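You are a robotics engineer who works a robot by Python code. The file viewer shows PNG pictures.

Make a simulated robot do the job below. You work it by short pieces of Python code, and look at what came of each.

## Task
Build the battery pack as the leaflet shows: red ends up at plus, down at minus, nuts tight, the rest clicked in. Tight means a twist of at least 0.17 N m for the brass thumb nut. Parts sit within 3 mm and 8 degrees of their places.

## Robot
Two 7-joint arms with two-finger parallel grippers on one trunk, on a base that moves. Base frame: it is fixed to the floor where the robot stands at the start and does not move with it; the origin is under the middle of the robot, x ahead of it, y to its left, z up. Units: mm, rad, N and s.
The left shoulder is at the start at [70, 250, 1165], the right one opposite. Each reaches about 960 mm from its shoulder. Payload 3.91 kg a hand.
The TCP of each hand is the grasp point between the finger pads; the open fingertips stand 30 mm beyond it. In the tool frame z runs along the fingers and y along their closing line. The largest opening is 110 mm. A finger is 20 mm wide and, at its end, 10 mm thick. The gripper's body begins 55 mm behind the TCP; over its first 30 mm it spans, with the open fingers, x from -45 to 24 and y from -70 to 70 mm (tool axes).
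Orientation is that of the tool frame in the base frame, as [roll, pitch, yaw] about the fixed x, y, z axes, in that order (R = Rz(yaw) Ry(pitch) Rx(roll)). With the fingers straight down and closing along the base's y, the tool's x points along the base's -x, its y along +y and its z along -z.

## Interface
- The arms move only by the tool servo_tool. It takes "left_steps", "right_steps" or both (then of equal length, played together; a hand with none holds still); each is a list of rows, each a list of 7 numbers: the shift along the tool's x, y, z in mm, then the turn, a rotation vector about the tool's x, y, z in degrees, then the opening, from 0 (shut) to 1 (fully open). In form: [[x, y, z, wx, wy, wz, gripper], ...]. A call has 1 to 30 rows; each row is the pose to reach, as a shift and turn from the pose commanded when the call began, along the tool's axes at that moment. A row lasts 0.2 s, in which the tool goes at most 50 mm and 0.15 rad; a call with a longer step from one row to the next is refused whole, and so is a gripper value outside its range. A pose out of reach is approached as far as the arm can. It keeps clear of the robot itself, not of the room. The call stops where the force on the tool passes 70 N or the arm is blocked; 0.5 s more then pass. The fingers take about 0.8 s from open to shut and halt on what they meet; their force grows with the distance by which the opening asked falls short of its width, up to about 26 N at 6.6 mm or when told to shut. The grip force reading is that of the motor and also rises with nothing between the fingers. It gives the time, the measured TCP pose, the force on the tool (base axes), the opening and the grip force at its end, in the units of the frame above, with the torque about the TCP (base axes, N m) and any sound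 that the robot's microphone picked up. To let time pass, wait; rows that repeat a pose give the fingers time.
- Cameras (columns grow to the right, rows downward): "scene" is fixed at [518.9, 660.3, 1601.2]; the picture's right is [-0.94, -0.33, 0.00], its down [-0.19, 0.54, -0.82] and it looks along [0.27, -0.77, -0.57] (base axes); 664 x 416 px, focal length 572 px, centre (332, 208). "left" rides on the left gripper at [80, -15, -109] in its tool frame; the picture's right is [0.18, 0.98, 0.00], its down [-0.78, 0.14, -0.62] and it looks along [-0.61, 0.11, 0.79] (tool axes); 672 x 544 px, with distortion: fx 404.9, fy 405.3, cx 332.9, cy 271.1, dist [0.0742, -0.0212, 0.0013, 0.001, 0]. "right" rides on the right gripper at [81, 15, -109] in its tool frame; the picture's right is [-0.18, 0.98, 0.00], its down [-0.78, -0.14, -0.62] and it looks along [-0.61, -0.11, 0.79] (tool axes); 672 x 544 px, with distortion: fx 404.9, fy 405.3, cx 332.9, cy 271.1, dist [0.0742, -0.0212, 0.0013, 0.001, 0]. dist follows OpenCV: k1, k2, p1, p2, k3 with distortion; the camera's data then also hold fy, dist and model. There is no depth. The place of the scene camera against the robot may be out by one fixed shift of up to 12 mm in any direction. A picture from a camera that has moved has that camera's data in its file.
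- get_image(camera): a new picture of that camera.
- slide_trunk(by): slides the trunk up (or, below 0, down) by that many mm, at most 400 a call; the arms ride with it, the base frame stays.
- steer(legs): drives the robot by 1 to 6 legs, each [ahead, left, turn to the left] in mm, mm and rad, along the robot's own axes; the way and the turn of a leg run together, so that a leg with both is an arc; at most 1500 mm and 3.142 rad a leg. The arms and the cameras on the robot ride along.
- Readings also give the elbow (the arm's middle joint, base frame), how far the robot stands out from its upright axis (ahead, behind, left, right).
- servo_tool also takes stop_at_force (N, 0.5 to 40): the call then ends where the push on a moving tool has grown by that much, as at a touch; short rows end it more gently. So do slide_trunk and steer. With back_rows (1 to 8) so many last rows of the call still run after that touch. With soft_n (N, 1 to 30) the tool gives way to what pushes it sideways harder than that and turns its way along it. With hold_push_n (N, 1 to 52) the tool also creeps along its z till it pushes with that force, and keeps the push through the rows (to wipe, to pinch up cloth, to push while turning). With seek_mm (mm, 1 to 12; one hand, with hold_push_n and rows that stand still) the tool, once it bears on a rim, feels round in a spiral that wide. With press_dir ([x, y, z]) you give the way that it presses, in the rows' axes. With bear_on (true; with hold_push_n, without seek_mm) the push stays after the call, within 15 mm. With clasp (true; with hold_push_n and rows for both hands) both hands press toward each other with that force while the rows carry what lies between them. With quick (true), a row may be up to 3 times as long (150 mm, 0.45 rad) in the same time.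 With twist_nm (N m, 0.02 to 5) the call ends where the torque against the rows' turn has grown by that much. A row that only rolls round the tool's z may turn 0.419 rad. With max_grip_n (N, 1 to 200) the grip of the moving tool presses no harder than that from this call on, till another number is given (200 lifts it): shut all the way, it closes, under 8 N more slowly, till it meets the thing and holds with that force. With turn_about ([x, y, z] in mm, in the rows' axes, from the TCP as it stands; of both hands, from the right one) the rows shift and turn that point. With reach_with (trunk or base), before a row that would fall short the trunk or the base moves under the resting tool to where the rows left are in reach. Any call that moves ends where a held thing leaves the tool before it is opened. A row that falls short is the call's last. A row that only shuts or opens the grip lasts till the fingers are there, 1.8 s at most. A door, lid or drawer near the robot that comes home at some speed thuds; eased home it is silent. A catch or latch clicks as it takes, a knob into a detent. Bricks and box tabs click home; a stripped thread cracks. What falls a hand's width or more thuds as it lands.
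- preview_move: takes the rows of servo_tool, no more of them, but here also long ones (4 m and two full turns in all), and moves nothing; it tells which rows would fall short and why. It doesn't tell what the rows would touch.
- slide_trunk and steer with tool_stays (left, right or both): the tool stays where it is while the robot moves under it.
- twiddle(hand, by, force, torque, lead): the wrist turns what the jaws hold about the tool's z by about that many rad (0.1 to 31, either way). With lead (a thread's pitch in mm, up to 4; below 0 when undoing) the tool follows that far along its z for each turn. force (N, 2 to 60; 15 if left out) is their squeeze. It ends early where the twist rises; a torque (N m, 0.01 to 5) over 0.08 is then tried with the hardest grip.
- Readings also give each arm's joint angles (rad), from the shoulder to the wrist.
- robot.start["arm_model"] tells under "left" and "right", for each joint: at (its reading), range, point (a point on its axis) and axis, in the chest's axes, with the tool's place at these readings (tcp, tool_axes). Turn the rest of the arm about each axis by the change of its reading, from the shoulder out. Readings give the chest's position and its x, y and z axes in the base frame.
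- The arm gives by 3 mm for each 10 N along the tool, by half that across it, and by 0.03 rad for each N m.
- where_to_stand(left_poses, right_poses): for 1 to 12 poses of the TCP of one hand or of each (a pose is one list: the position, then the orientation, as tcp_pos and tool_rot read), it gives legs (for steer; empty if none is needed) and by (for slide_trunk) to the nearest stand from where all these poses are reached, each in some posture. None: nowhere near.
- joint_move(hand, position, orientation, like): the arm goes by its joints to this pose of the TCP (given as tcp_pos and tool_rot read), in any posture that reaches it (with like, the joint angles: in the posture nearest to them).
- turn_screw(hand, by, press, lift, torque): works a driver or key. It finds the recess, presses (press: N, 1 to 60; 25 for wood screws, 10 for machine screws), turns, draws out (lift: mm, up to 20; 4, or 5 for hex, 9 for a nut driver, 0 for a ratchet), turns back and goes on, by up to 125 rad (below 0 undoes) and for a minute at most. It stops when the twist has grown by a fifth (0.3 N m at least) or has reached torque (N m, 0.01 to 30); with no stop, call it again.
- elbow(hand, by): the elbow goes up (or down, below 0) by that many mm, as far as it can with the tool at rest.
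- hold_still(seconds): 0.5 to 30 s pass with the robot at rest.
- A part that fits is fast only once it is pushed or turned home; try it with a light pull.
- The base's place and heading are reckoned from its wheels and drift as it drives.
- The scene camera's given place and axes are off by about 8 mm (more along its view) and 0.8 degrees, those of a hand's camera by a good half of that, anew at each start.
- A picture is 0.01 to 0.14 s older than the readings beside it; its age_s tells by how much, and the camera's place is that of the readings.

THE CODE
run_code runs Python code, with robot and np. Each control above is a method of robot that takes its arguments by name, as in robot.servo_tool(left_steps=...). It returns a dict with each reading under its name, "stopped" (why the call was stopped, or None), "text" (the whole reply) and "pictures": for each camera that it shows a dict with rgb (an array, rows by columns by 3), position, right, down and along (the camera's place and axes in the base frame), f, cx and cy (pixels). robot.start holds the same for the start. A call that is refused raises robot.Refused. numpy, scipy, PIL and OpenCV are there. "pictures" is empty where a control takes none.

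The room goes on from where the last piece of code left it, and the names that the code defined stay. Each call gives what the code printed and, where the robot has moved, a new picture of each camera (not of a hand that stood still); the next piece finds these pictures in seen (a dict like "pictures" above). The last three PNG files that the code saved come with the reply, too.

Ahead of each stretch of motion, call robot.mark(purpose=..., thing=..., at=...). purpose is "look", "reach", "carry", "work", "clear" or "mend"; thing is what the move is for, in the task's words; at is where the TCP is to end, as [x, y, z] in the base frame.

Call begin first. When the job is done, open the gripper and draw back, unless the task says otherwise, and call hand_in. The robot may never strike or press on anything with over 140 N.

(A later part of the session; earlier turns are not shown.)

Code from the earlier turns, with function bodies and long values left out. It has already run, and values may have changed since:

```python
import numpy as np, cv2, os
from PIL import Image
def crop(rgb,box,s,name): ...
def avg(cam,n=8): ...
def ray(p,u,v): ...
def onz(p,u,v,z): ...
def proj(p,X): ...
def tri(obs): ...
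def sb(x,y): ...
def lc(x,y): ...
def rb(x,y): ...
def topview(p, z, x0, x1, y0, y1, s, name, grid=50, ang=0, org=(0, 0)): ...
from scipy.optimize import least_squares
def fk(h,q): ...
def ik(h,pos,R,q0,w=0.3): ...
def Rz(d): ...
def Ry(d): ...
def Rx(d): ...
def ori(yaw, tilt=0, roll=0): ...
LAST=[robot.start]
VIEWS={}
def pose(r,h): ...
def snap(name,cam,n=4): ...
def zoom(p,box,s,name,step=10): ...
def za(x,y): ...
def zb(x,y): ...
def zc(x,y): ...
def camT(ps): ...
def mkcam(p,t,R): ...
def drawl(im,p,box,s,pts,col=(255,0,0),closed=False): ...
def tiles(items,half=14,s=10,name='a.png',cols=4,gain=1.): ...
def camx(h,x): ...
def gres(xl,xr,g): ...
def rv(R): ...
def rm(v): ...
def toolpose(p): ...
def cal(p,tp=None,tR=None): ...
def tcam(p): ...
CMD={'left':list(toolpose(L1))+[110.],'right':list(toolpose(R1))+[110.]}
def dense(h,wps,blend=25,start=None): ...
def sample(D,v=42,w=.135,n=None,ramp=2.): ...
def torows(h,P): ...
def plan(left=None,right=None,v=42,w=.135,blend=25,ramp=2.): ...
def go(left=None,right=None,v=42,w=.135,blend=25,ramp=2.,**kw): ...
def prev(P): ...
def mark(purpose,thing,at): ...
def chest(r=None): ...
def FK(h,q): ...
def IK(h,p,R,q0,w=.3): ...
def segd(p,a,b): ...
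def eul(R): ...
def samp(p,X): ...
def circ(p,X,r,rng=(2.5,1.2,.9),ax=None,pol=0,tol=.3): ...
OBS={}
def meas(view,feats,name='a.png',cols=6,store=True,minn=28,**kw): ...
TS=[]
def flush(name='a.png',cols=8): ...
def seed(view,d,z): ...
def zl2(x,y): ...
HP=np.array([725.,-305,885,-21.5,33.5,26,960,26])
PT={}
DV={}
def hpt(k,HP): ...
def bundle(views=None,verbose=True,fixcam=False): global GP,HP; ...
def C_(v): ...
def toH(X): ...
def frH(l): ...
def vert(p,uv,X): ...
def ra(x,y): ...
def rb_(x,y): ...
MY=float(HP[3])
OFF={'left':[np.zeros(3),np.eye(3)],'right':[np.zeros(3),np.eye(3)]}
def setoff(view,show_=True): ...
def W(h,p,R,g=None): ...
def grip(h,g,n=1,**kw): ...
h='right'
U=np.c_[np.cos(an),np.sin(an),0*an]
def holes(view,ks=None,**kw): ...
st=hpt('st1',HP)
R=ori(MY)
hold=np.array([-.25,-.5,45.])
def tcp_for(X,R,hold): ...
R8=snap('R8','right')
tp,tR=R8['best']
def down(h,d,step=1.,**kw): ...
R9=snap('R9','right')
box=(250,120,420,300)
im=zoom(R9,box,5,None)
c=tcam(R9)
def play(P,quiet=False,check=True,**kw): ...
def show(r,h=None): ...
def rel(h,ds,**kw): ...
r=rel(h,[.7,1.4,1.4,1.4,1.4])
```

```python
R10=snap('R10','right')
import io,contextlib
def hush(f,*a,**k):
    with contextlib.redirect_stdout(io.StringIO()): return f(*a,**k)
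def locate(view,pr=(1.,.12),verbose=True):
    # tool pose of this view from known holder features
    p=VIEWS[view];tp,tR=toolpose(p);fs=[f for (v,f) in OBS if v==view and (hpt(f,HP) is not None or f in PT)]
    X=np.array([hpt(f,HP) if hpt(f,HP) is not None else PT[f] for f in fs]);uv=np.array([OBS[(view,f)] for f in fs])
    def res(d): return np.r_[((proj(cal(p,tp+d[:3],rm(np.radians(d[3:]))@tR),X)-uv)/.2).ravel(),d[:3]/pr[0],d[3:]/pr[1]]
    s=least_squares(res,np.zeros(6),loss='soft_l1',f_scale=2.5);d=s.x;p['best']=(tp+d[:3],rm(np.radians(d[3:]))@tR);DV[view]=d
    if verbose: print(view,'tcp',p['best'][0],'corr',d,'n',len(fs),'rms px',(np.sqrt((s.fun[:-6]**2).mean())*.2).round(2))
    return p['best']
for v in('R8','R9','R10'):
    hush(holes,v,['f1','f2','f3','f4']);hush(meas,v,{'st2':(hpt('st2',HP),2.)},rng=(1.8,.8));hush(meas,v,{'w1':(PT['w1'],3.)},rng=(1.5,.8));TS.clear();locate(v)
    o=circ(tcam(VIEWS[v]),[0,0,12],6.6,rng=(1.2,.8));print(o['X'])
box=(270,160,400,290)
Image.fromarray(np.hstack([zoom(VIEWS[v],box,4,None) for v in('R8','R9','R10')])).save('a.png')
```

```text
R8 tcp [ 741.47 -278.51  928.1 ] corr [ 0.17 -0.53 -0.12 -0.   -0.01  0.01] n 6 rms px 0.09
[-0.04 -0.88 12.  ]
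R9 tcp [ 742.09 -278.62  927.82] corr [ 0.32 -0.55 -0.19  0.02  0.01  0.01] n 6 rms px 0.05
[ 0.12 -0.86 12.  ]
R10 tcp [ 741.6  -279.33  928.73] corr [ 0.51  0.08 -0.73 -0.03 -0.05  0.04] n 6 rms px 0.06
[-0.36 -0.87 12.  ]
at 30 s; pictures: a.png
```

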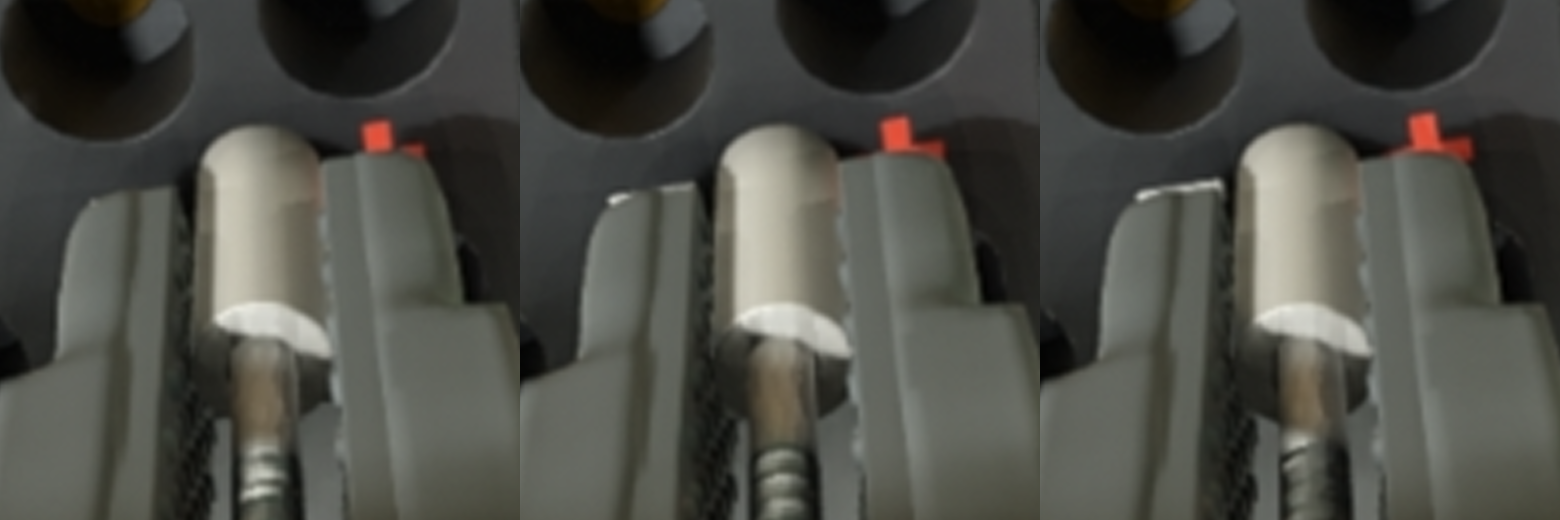

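```python
setoff('R10')
p=CMD[h][0].copy();d=np.array([.1,.6,0])
r=rel(h,[d+[0,0,-z] for z in (1,2,3,4,5,6,7,8,9,10,11,12)],stop_at_force=25,max_grip_n=24)
def loc(v,cam='right',ks=('f1','f2','f3','f4'),st=('st2',),extra={}):
    snap(v,cam);hush(holes,v,list(ks))
    for k in st: hush(meas,v,{k:(hpt(k,HP),2.)},rng=(1.8,.8))
    for k,rr in extra.items(): hush(meas,v,{k:(PT[k],rr)},rng=(1.5,.8))
    TS.clear();return locate(v)
loc('R11',extra={'w1':3.})
Image.fromarray(np.hstack([zoom(VIEWS[v],box,4,None) for v in('R9','R11')])).save('a.png')
```

```text
OFF right [ 0.19  0.51 -0.73] [-0.03  0.18  0.19]
right cmd [ 741.89 -278.22  916.  ] read-cmd [-0.39 -0.08 10.2 ] [ 0.01 -0.31 -0.13]
 t 32.7  chest z 1164.9
  right [741.5, -278.3, 926.2] F [-0.4, -0.7, 21.5] T [-0.06, 0.1, -0.01] op 12.2 g 26.3 q [ 1.44  0.09 -1.51  1.39 -1.72  1.58 -1.81]
R11 tcp [ 742.09 -279.08  927.26] corr [ 1.05 -0.4   0.45 -0.    0.   -0.04] n 6 rms px 0.07
at 33 s; pictures: scene, a.png
```

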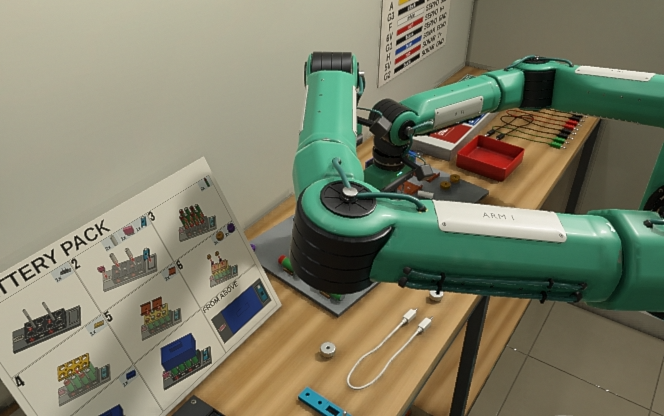

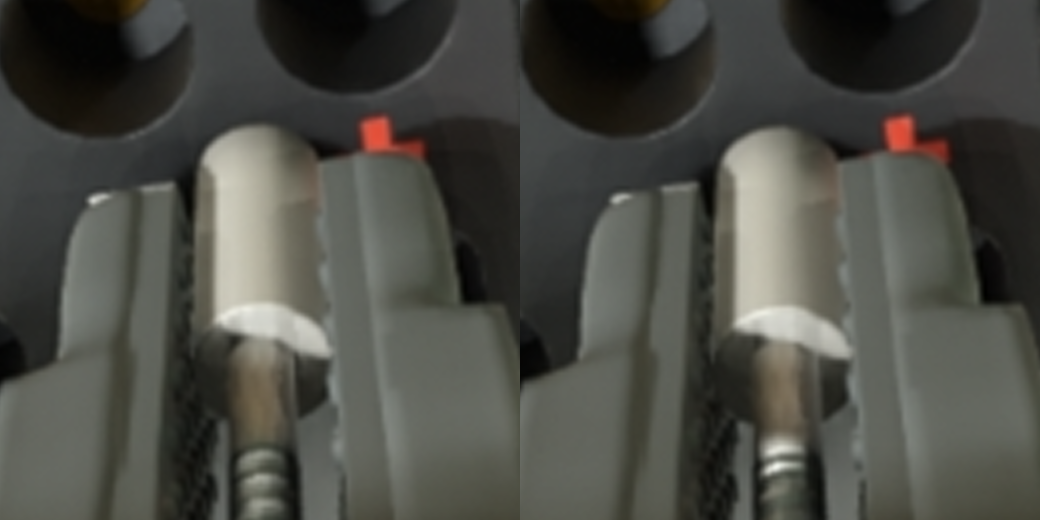

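```python
r=rel(h,[5,10,12.5,14.3,14.3,14.3,14.3])
loc('R12',extra={'w1':3.})
Image.fromarray(np.hstack([zoom(VIEWS[v],box,4,None) for v in('R11','R12')])).save('a.png')
```

```text
right cmd [ 741.89 -278.22  930.3 ] read-cmd [ 1.61 -0.68  0.6 ] [ 0.01 -0.   -0.24]
 t 34.2  chest z 1165.5
  right [743.5, -278.9, 930.9] F [-0.45, 0.01, -0.26] T [0.0, 0.02, 0.03] op 11.9 g 25.9 q [ 1.44  0.09 -1.51  1.4  -1.71  1.59 -1.81]
R12 tcp [ 742.23 -279.04  931.5 ] corr [-0.64 -0.1  -0.45  0.02 -0.05  0.05] n 6 rms px 0.06
at 34 s; pictures: scene, right, a.png
```

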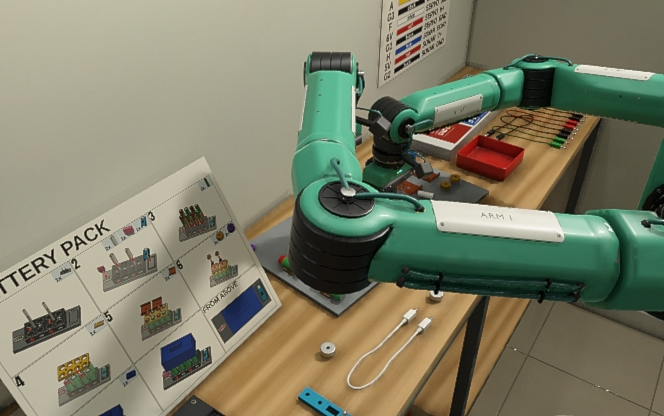

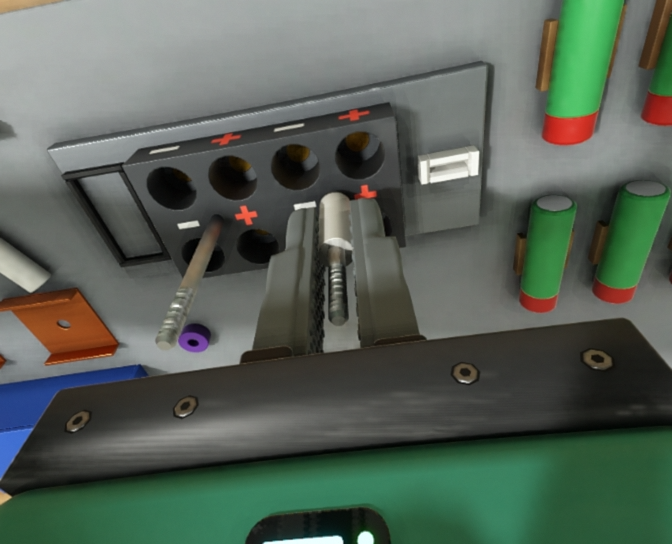

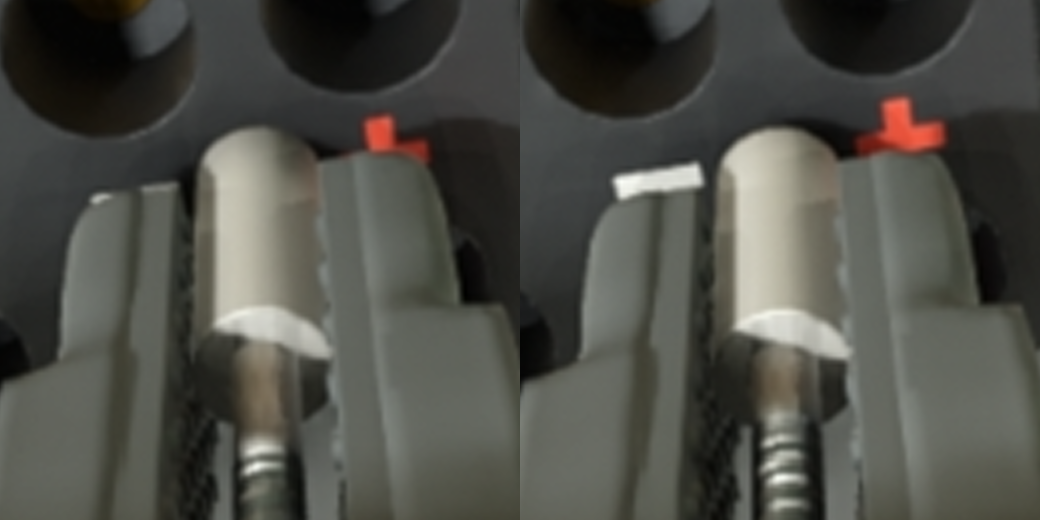

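```python
c=C_('R11');bx=(300,175,375,250);im=zoom(VIEWS['R11'],bx,9,None)
for z,col in((0,(255,0,0)),(3,(0,255,255))): drawl(im,c,bx,9,np.r_[hpt('st1',HP)[:2],HP[2]+z]+6.6*U,col)
Image.fromarray(im).save('a.png')
r=rel(h,[4,12,16,12,4,-1,-4,-7,-10,-13,-14,-14])
r=rel(h,[5,9,11,11.6,11.6,11.6,11.6,11.6])
loc('R13',extra={'w1':3.});
```

```text
right cmd [ 741.89 -278.22  916.3 ] read-cmd [0.41 0.32 9.9 ] [-0.09 -0.27 -0.19]
 t 36.7  chest z 1166.7
  right [742.3, -277.9, 926.2] F [-2.1, -1.3, 19.9] T [-0.1, 0.1, 0.03] op 11.9 g 25.5 q [ 1.44  0.08 -1.52  1.39 -1.72  1.58 -1.81]
right cmd [ 741.89 -278.22  927.9 ] read-cmd [ 0.41 -0.58  0.2 ] [-0.01 -0.06 -0.07]
 t 38.6  chest z 1164.4
  right [742.3, -278.8, 928.1] F [0.28, -0.13, -0.1] T [0.04, 0.0, 0.03] op 11.9 g 26.6 q [ 1.44  0.09 -1.51  1.4  -1.71  1.59 -1.8 ]
R13 tcp [ 741.63 -278.54  929.01] corr [ 0.38  0.13 -0.33  0.01 -0.04 -0.07] n 6 rms px 0.08
at 39 s; pictures: scene, a.png
```

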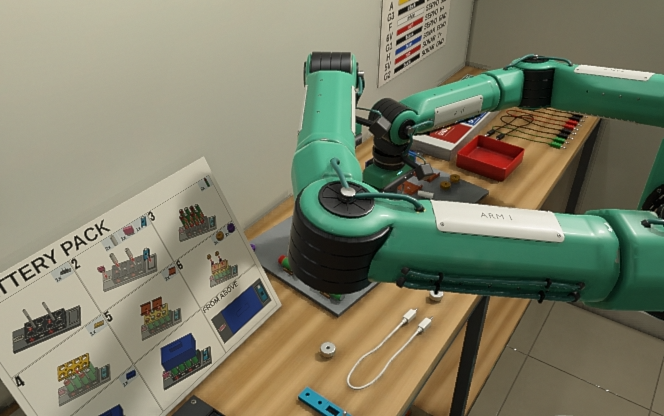

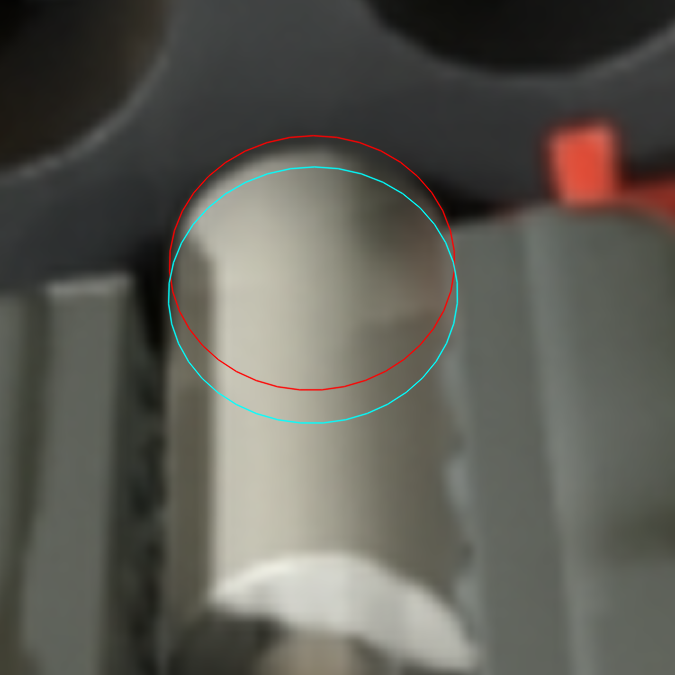

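```python
p,R_,g=CMD[h];mark('clear','sleeve',p+[0,0,110])
r=play({h:[(p+[0,0,-1.5],R_,0),(p+[0,0,-2],R_,0),(p+[0,0,-2],R_,22)]},check=False)
def trunk(by,**kw):
    r=robot.slide_trunk(by=by,**kw);show(r)
    for hh in CMD:
        if kw.get('tool_stays') not in(hh,'both'): CMD[hh][0]=CMD[hh][0]+[0,0,by]
        print(hh,'read-cmd',pose(r,hh)[0]-CMD[hh][0])
    return r
r=trunk(100)
loc('R14',ks=['f1','f2','f3','f4','b1','b3'],extra={'w1':3.});setoff('R14')
c4,c3,c1=C_('R4'),C_('R3'),C_('L1')
def r4(x,y): return (260+x/5.5,150+y/5.5)
Q=[]
for a,b,d in zip([(944,297),(1230,252),(1230,330),(947,376)],[(160,238),(382,201),(383,266),(163,305)],[(903,288),(1019,310),(1016,343),(900,318)]):
    X,e=tri([(c4,)+r4(*a),(c3,)+ra(*b),(c1,)+zb(*d)[1:]]);print(toH(X),e);Q.append(X)
for a in [(944,297),(1230,252),(1230,330),(947,376)]: print(toH(onz(c4,*r4(*a),875.5)))
print(toH(vert(c4,r4(908,222),onz(c4,*r4(944,297),875.5))))
for a in [(866,190),(1222,133),(876,322)]: print('stand',toH(onz(c4,*r4(*a),862.5)))
T=onz(c4,*r4(866,190),862.5);print(toH(vert(c4,r4(857,148),T)))
zoom(VIEWS['R12'],(405,130,495,200),10,'a.png');zoom(VIEWS['R5'],(520,135,640,210),8,'b.png');
```

```text
right cmd [ 741.89 -278.22  925.9 ] read-cmd [-0.19  0.42  0.4 ] [-0.12 -0.01 -0.07]
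 t 39.4  chest z 1164.4
  right [741.7, -277.8, 926.3] F [-0.3, 0.5, -0.5] T [-0.03, -0.04, -0.02] op 22.0 g 0.1 q [ 1.44  0.09 -1.52  1.39 -1.71  1.58 -1.81]
 t 41.3  chest z 1265.6
  left [811.2, -137.0, 1159.7] F [-0.3, -0.4, -0.6] T [-0.02, -0.01, -0.01] op 71.1 g 0.0 q [ 1.77  0.8  -1.62  1.7  -1.43  1.64 -2.26]
  right [743.2, -279.2, 1026.3] F [0.0, 0.1, 0.4] T [0.01, 0.0, 0.02] op 22.0 g 0.0 q [ 1.44  0.09 -1.51  1.4  -1.72  1.59 -1.81]
left read-cmd [ 0.66  3.12 -1.32]
right read-cmd [ 1.31 -0.98  0.4 ]
R14 tcp [ 741.53 -278.61 1026.69] corr [-1.55  0.66 -0.15 -0.03 -0.06 -0.07] n 8 rms px 0.06
OFF right [ 0.36  0.39 -0.79] [0.09 0.08 0.19]
[ -52.22 -134.27  875.65] [0.3, 0.4, 0.6]
[ -52.33 -115.47  875.84] [0.1, 0.0, 0.2]
[ -46.89 -115.34  876.43] [0.1, 0.2, 0.2]
[ -47.46 -134.43  877.69] [0.1, 0.2, 0.1]
[ -52.31 -134.    875.5 ]
[ -52.27 -115.31  875.5 ]
[ -46.23 -114.98  875.5 ]
[ -46.04 -133.93  875.5 ]
[ -52.2  -134.35  864.01]
stand [ -54.48 -136.99  862.5 ]
stand [ -54.3  -112.28  862.5 ]
stand [ -43.54 -136.7   862.5 ]
[ -54.6  -136.56  855.91]
at 41 s; pictures: scene, right, left, a.png, b.png
```

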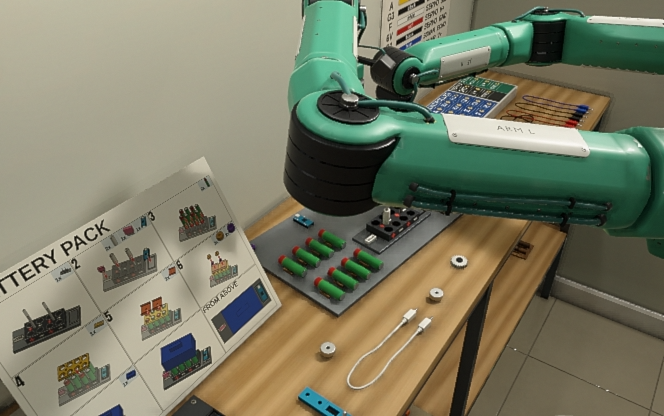

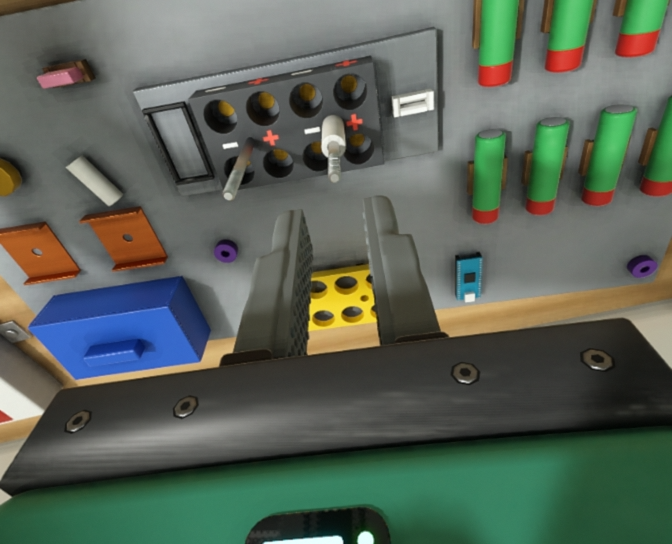

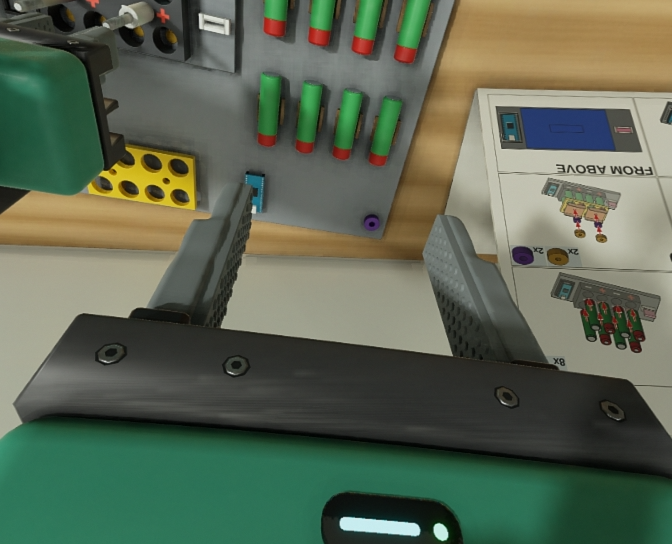

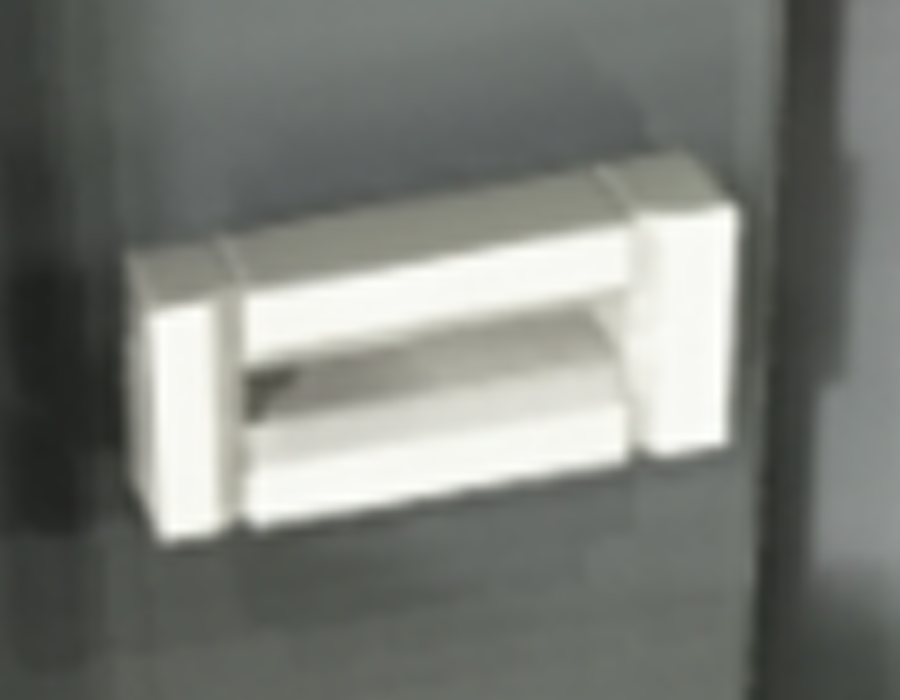

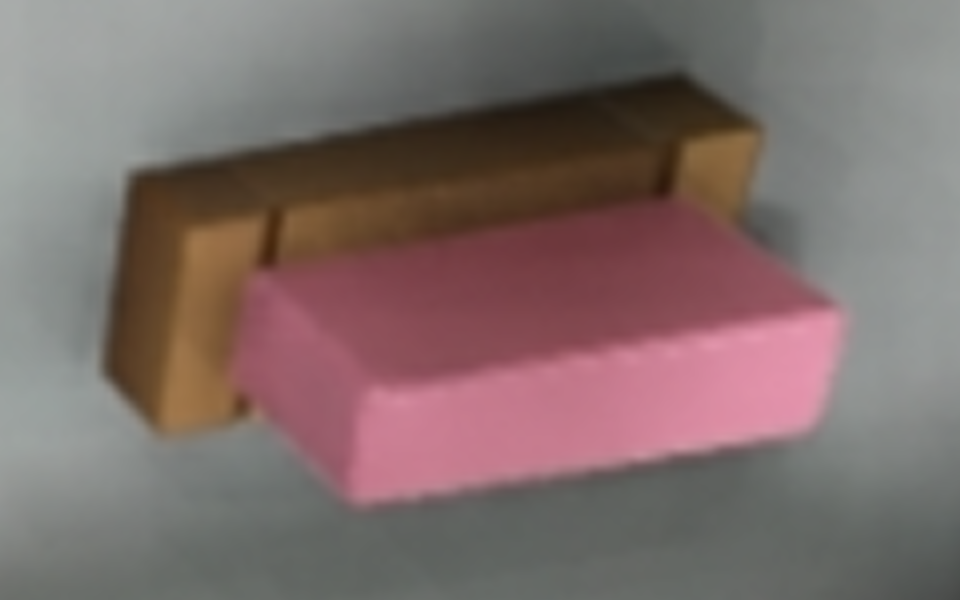

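```python
L3=snap('L3','left');zoom(L3,(470,80,672,380),4,None)
Image.fromarray(zoom(L3,(480,85,672,375),4.5,None)[::-1,::-1]).save('b.png')
c=C_('R12')
def q12(x,y): return (405+x/10,130+y/10)
sk=[toH(onz(c,*q12(*a),872.3)) for a in [(147,312),(738,205),(729,445),(160,543)]];print(np.array(sk),np.mean(sk,0))
print([toH(onz(c,*q12(*a),872.3)) for a in [(243,365),(628,287),(626,402),(247,468)]])
RF=ori(MY-90);f=frH([-49.3,-124.6,896.5]);mark('reach','fuse',f)
r=go(right=[W(h,f+[15,25,110],ori(MY-75),18),W(h,f+[0,0,40],RF,16),W(h,f,RF,16)],blend=[45,15],max_grip_n=8)
R15=snap('R15','right');box=(270,150,410,290);im=zoom(R15,box,7,None);c=tcam(R15)
def boxl(im,c,box,s,ctr,hx,hy,Rm=np.eye(3),col=(255,0,0)):
    drawl(im,c,box,s,np.array(ctr)+np.array([[hx,hy,0],[hx,-hy,0],[-hx,-hy,0],[-hx,hy,0]])@Rm.T,col,True)
for z in (21,33): boxl(im,c,box,7,[0,0,z],9.5,3)
Image.fromarray(im).save('a.png')
```

```text
[[ -5.17  64.08 872.3 ]
 [ -5.11  88.39 872.3 ]
 [  5.76  88.52 872.3 ]
 [  5.68  64.18 872.3 ]] [  0.29  76.29 872.3 ]
[array([ -1.99,  68.02, 872.3 ]), array([ -2.37,  84.04, 872.3 ]), array([  2.88,  84.11, 872.3 ]), array([  2.82,  68.05, 872.3 ])]
right cmd [ 639.85 -400.01  895.71] read-cmd [-0.75 -0.39  0.79] [-0.05  0.19 -0.08]
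 t 44.7  chest z 1265.4
  right [639.1, -400.4, 896.5] F [0.2, -1.0, 0.9] T [-0.01, -0.01, -0.01] op 16.3 g 0.0 q [ 1.18  0.46 -1.54  1.74 -1.94  1.49 -0.26]
at 45 s; pictures: scene, right, b.png, a.png
```

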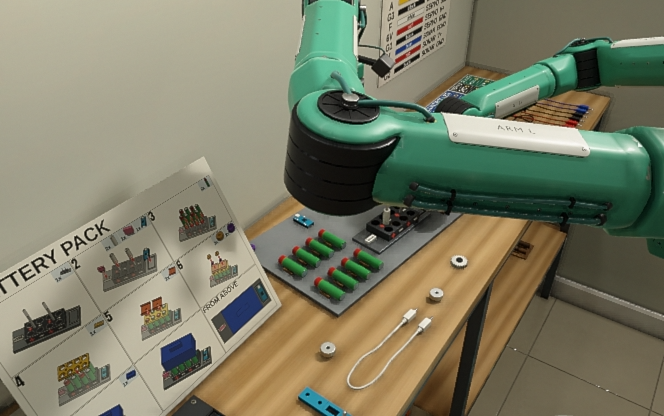

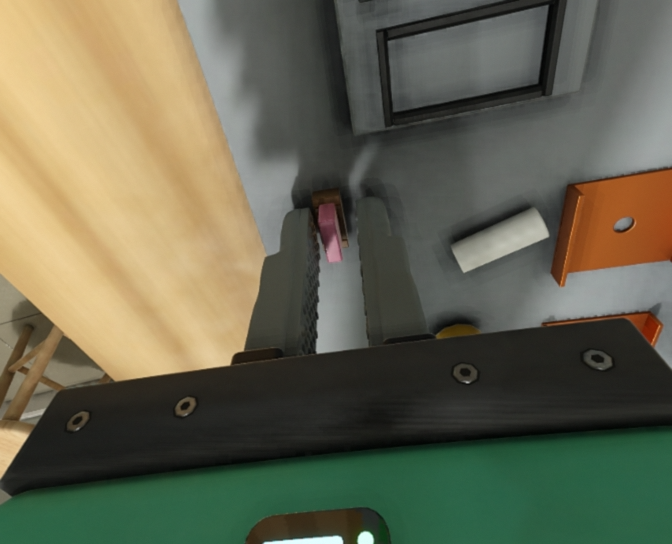

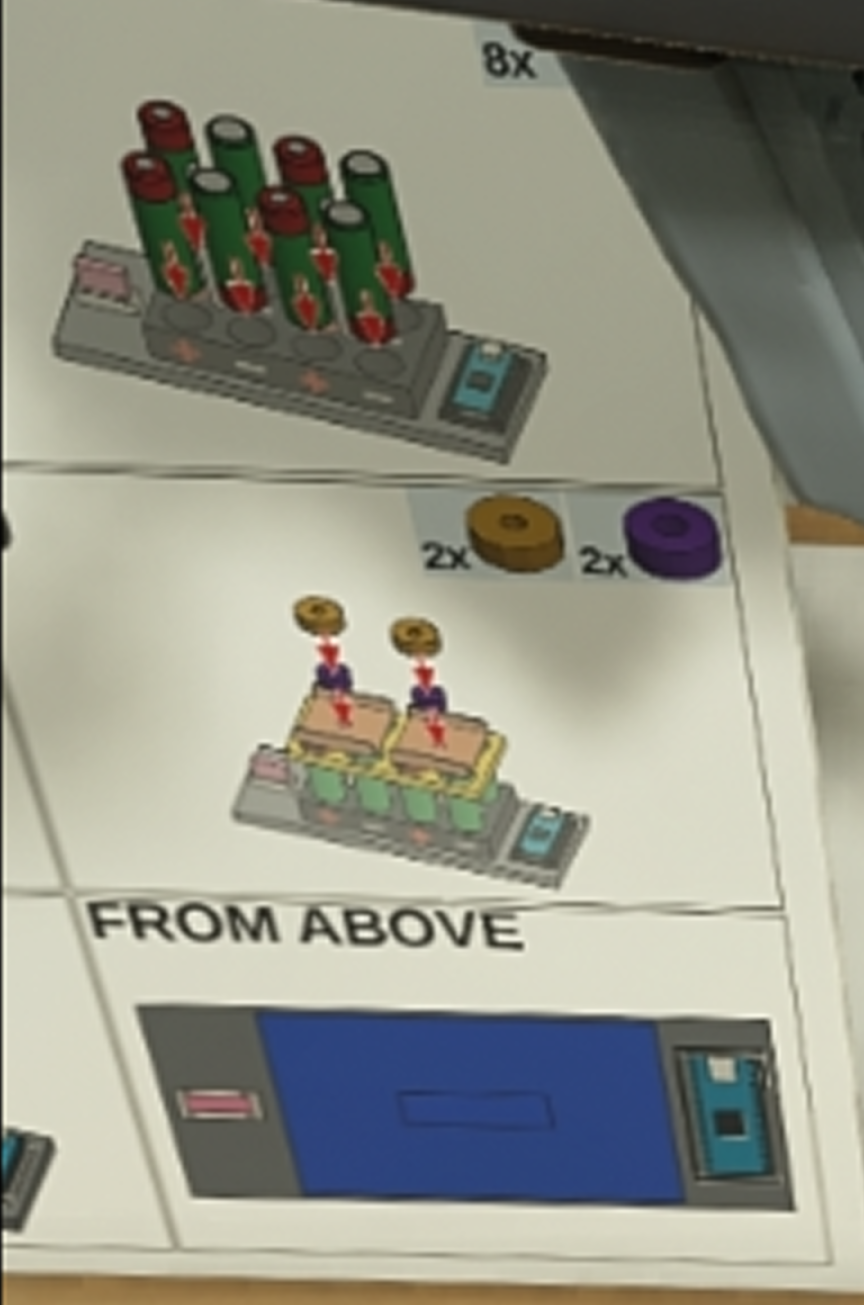

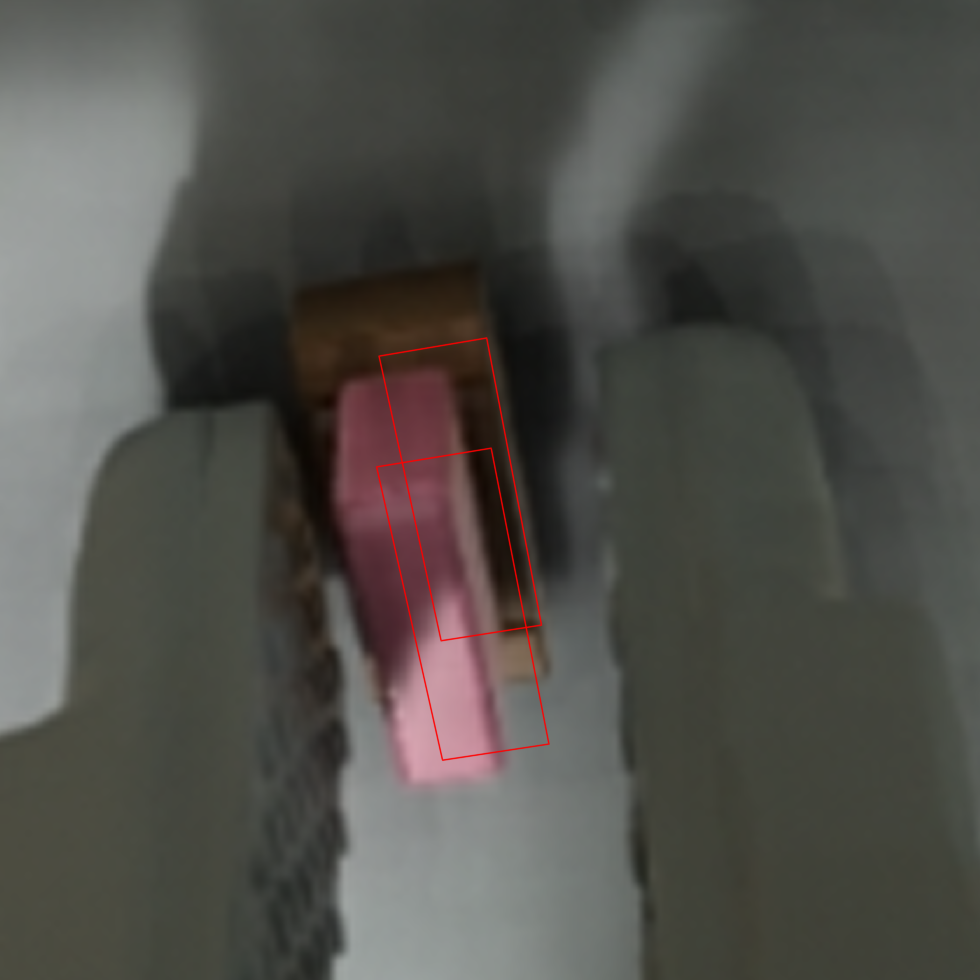

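```python
def r15(x,y): return (270+x/7,150+y/7)
for k,a,b,d,e in zip(['fu1','fu2','fu3','fu4'],[(944,297),(1230,252),(1230,330),(947,376)],[(160,238),(382,201),(383,266),(163,305)],[(360,392),(845,308),(818,432),(350,505)],[(405,786),(337,520),(453,502),(503,772)]):
    OBS[('R4',k)]=r4(*a);OBS[('R3',k)]=ra(*b);OBS[('R5',k)]=(520+d[0]/8,135+d[1]/8);OBS[('R15',k)]=r15(*e)
meas('R15',{'p1':(PT['p1'],3.2)},rng=(2.5,1,.8))
for v in('R8','R12','R14'): meas(v,{'p1':(PT['p1'],3.2)},rng=(1.5,.8))
meas('R14',{'p2':(PT['p2'],3.2),'w2':(PT['w2'],3.)},rng=(1.5,.8))
meas('L3',{'w2':(PT['w2'],3.)},rng=(1.5,.8));meas('L3',{k:(PT[k],9.9) for k in('yf1','yf2','yb1','yb2','yb3')},rng=(2,1,.8));holes('L3',['b1','b2'])
flush('b.png')
bundle();zoom(R15,(325,0,600,145),5,'a.png');
```

```text
R15 p1 [ 733.9  -467.24  859.12] 3.63 55
R8 p1 [ 736.76 -466.01  859.12] 2.83 58
R12 p1 [ 736.32 -466.1   859.12] 3.01 59
R14 p1 [ 736.65 -467.15  859.12] 3.64 59
R14 p2 [ 708.97 -537.31  857.92] 2.95 52
R14 w2 [ 981.09 -130.25  865.9 ] 2.68 56
L3 w2 [ 979.71 -130.89  865.9 ] 3.12 53
L3 yf1 [ 868.96 -315.3   874.95] 9.86 46
L3 yf2 [ 859.21 -339.25  875.16] 9.9 53
L3 yb1 [ 900.19 -327.76  875.13] 9.81 41
L3 yb2 [ 890.71 -351.84  875.1 ] 9.87 50
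L3 yb3 [ 881.22 -375.66  875.37] 9.73 50
L3 b1 [ 761.59 -272.42  883.64] 9.46 47
L3 b2 [ 751.89 -296.51  883.64] 9.56 37
L1 [-0.53  0.65  0.53 -0.04  0.01 -0.  ] rms 0.14 {}
L2 [-0.48 -0.61 -0.06 -0.02  0.03  0.01] rms 0.1 {}
L3 [-0.18  0.03  0.72 -0.03 -0.01 -0.  ] rms 0.08 {}
R10 [ 0.34  0.05 -0.62 -0.03 -0.02  0.03] rms 0.06 {}
R11 [ 0.87 -0.42  0.55 -0.01  0.02 -0.03] rms 0.06 {}
R12 [-0.81 -0.1  -0.35 -0.   -0.03  0.05] rms 0.07 {}
R13 [ 0.2   0.11 -0.23  0.01 -0.02 -0.06] rms 0.07 {}
R14 [-1.59  0.35 -0.31  0.05 -0.03 -0.06] rms 0.12 {}
R15 [ 2.06  0.75  0.34 -0.01  0.01  0.11] rms 0.43 {'fu3': [-0.9, -0.3]}
R2 [ 0.56 -0.12 -0.11  0.02 -0.01 -0.01] rms 0.07 {}
R3 [-0.26  0.26 -0.62  0.01  0.04  0.  ] rms 0.2 {}
R4 [ 0.   -0.19 -0.11  0.04 -0.01 -0.02] rms 0.25 {}
R5 [-0.04 -0.19  0.61  0.01  0.   -0.03] rms 0.28 {}
R7 [ 0.04  0.53 -0.2  -0.04  0.02  0.03] rms 0.14 {}
R8 [ 0.01 -0.53  0.   -0.04  0.02 -0.05] rms 0.13 {}
R9 [ 0.14 -0.56 -0.09  0.01  0.02  0.  ] rms 0.04 {}
CX [ 2.05 -3.03  0.36  0.05 -0.25  0.37] [ 1.06 -2.28  2.01 -0.39  0.15  0.19]
HP [ 731.12 -302.87  883.8   -21.68   34.06   26.05  955.97   26.  ] [0.29 0.23 0.53 0.06 0.09 0.05 0.47 1.  ]
sl1 [ 605.42 -484.83  890.74] [0.43 0.51 0.93]
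sl2 [ 621.92 -442.72  891.09] [0.62 0.46 1.52]
n1 [ 640.08 -533.09  871.28] [0.61 0.85 1.2 ]
n2 [ 655.35 -493.71  871.89] [0.91 0.82 1.89]
w1 [ 785.65 -408.74  866.15] [0.38 0.36 0.58]
yf1 [ 869.06 -315.78  875.16] [0.56 0.43 0.8 ]
yf2 [ 859.34 -339.94  875.33] [0.54 0.45 0.79]
yf3 [ 849.73 -364.1   875.26] [0.55 0.48 0.79]
yf4 [ 840.02 -388.31  875.42] [0.54 0.51 0.79]
yb1 [ 900.44 -328.4   875.34] [0.64 0.47 0.84]
yb2 [ 890.96 -352.52  875.33] [0.62 0.49 0.83]
yb3 [ 881.26 -376.61  875.43] [0.6  0.52 0.82]
yb4 [ 871.42 -400.68  875.54] [0.62 0.55 0.83]
w2 [ 979.27 -130.98  867.51] [1.08 0.46 1.11]
p1 [ 736.38 -466.89  858.87] [0.38 0.57 0.71]
p2 [ 708.76 -536.54  858.24] [0.41 0.62 0.74]
fu1 [ 632.04 -408.18  877.5 ] [0.31 0.3  0.6 ]
fu2 [ 638.44 -391.06  878.5 ] [0.31 0.29 0.59]
fu3 [ 643.93 -393.02  878.67] [0.32 0.29 0.59]
fu4 [ 637.31 -410.14  877.98] [0.32 0.3  0.6 ]
at 45 s; pictures: b.png, a.png
```

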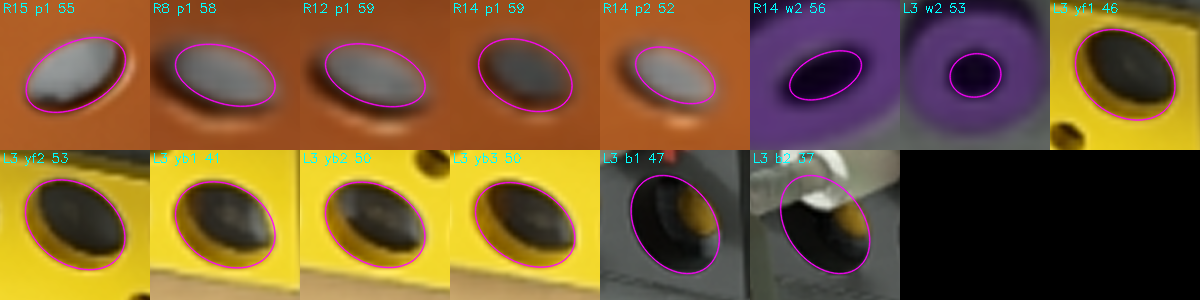

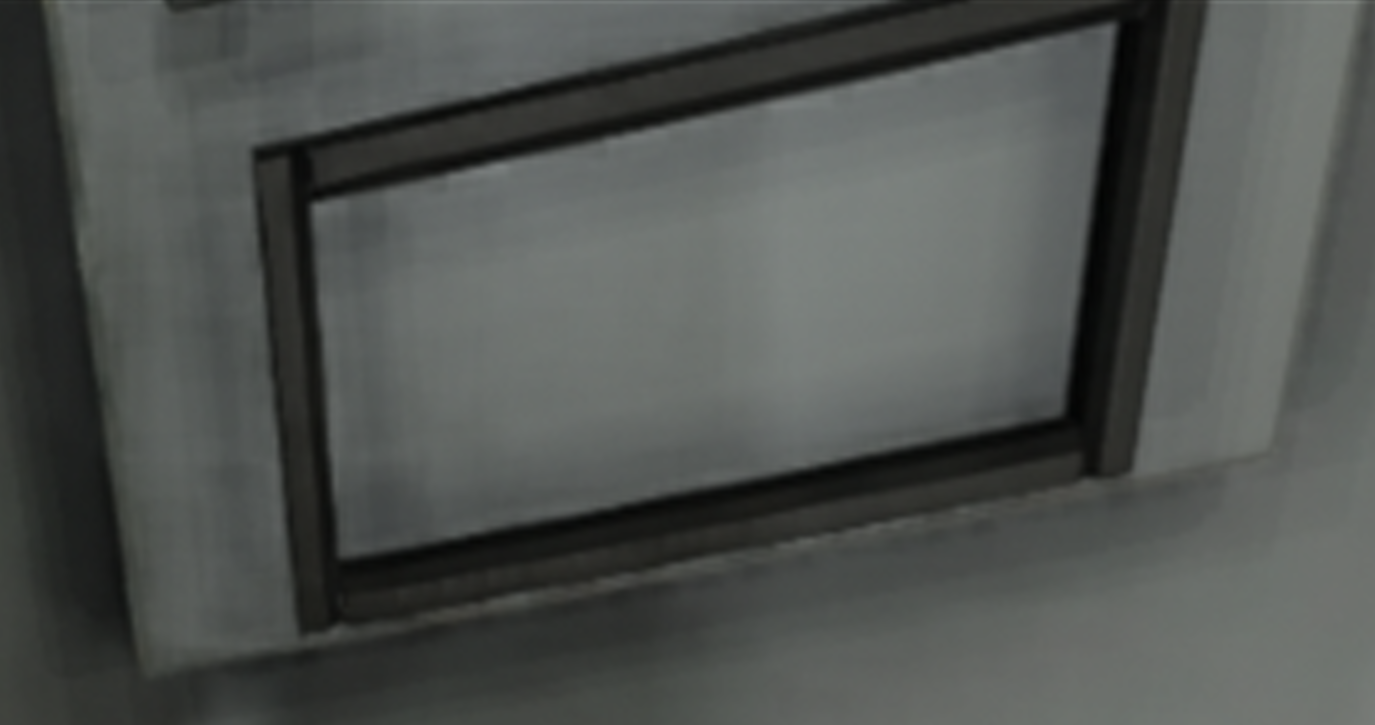

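```python
tp,tR=R15['best'];fc=np.mean([PT['fu%d'%i] for i in(1,2,3,4)],0);ft=tR.T@(fc-tp);print('fuse in tool',ft,toH(fc))
setoff('R15');p,R_,g=CMD[h];d=tR@np.array([ft[0],ft[1]+.4,0])
r=play({h:[(p+d*.6,R_,14),(p+d,R_,11),(p+d,R_,11)]},check=False,quiet=True)
r=grip(h,0,max_grip_n=8)
if 3<r['right_opening']<8:
    so=frH([.2,76.2,872.5]);mark('carry','fuse',so+[0,0,46])
    p=CMD[h][0]-OFF[h][0]
    r=go(right=[W(h,p+[0,0,45],RF),W(h,frH([-62,-60,960]),RF),W(h,frH([-55,70,965]),RF),W(h,frH([0,76.2,955]),RF),W(h,frH([0,76.2,925]),RF)],blend=[22,30,25,14])
    R16=snap('R16','right');box=(270,130,410,290);im=zoom(R16,box,7,None);c=tcam(R16)
    for z in (18.5,31): boxl(im,c,box,7,[0,-.4,z],9.5,3)
    Image.fromarray(im).save('a.png')
```

```text
fuse in tool [-1.03 -2.38 19.32] [ -50.49 -125.25  878.16]
OFF right [-0.78  0.52 -1.76] [ 0.03 -0.24 -0.04]
right cmd [ 637.63 -400.25  895.72] read-cmd [-1.03 -0.65  1.38] [0.15 0.23 0.04]
 t 46.8  chest z 1265.4
  right [636.6, -400.9, 897.1] F [-1.19, 0.12, 1.76] T [0.03, 0.0, -0.02] op 5.5 g 8.4 q [ 1.18  0.47 -1.54  1.74 -1.94  1.49 -0.25]
right cmd [ 758.49 -231.54  923.24] read-cmd [ 0.41 -0.66  1.66] [-0.12 -0.13  0.09]
 t 49.3  chest z 1266.3
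  right [758.9, -232.2, 924.9] F [0.9, 0.6, 0.2] T [0.03, -0.01, 0.0] op 5.5 g 8.7 q [ 1.26 -0.06 -1.52  1.19 -1.89  1.51 -0.29]
at 49 s; pictures: scene, right, a.png
```

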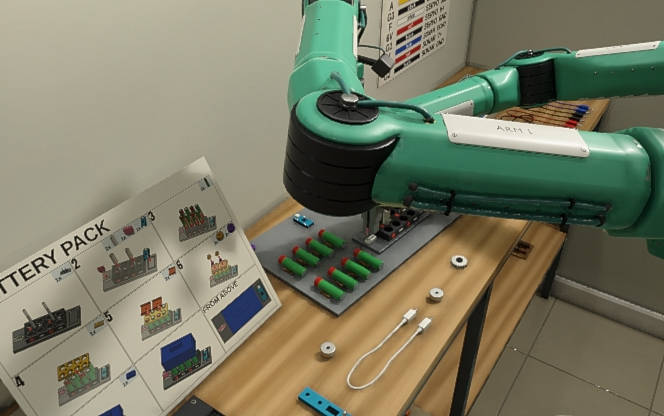

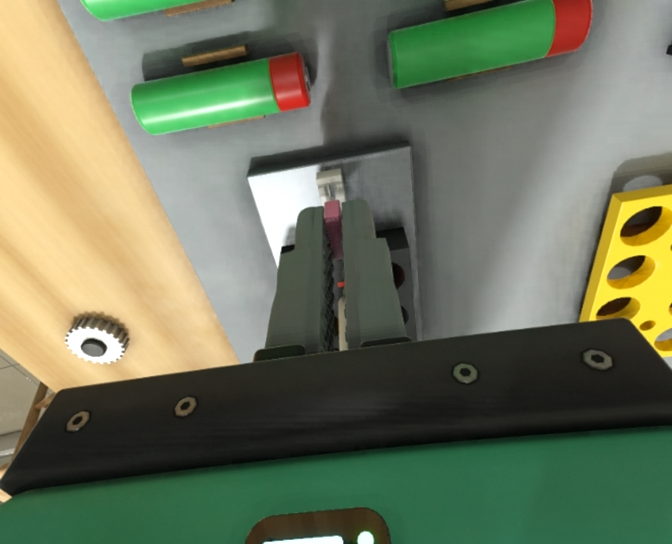

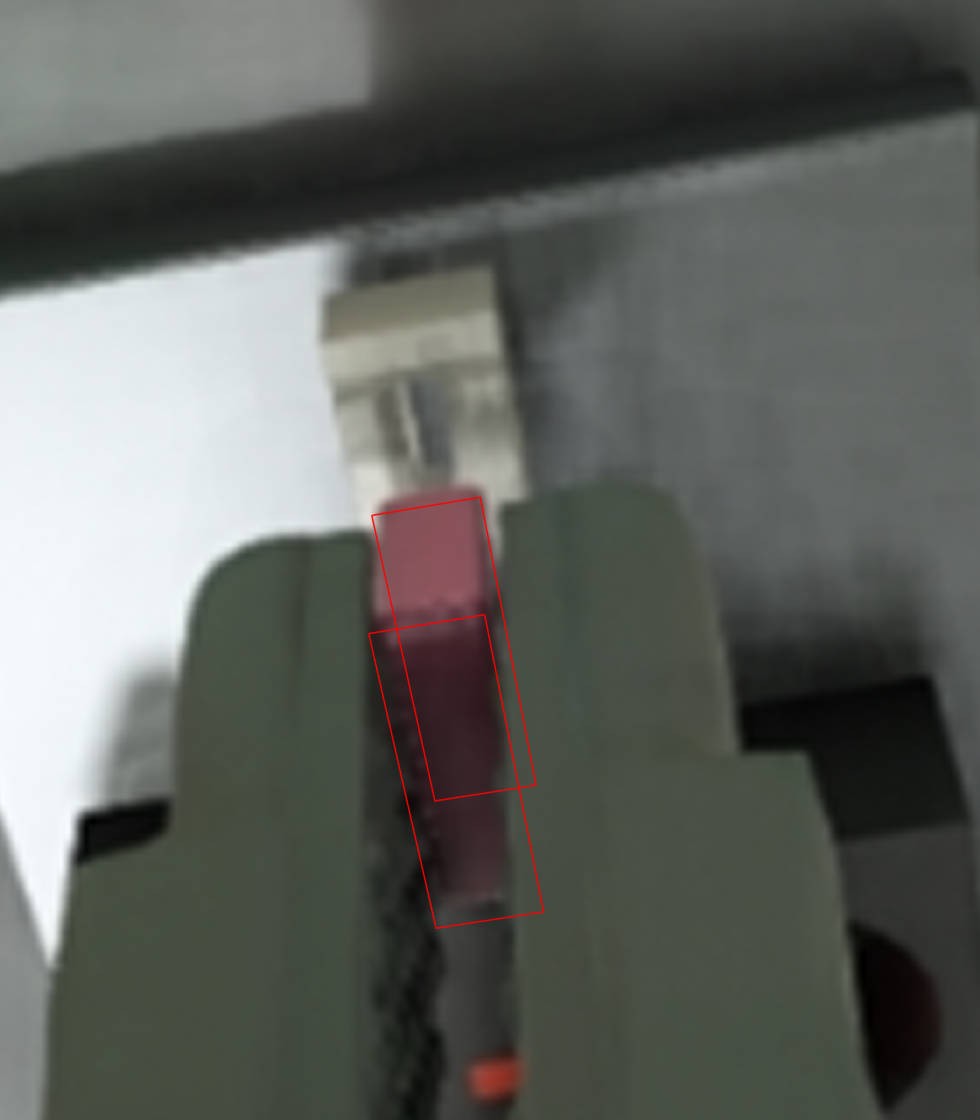

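```python
meas('R16',{k:(PT[k],9.9) for k in('yf1','yf2','yf3')},rng=(3,1,.8));TS.clear();locate('R16')
c=C_('R16');box=(235,135,425,260);im=zoom(R16,box,7,None);RH=Rz(HP[3])
for z in (872.3,866.3): boxl(im,c,box,7,frH([.29,76.29,z]),5.45,12.2,RH)
boxl(im,c,box,7,frH([.29,76.1,872.3]),2.5,8,RH,(0,255,255))
for z in (866.3,858): boxl(im,c,box,7,frH([0,0,z]),36.2,92.5,RH,(0,255,0))
for y in (88.5,): print(toH(onz(c,270+322/7,130+345/7,872.3)),toH(onz(c,270+500/7,130+312/7,872.3)))
Image.fromarray(im).save('a.png')
c=C_('R12');box=(340,50,510,260);im=zoom(VIEWS['R12'],box,5,None)
for z in (872.3,866.3): boxl(im,c,box,5,frH([.29,76.29,z]),5.45,12.2,RH)
for z in (866.3,858): boxl(im,c,box,5,frH([0,0,z]),36.2,92.5,RH,(0,255,0))
Image.fromarray(im).save('b.png')
```

```text
R16 yf1 [ 866.64 -316.9   875.16] 9.95 53
R16 yf2 [ 857.   -340.99  875.33] 10.0 55
R16 yf3 [ 847.57 -365.26  875.26] 9.9 42
R16 tcp [ 760.61 -230.74  925.13] corr [ 2.24  1.57  0.39  0.06 -0.05 -0.05] n 3 rms px 0.12
[ -5.58  87.85 872.3 ] [  5.36  87.93 872.3 ]
at 49 s; pictures: a.png, b.png
```

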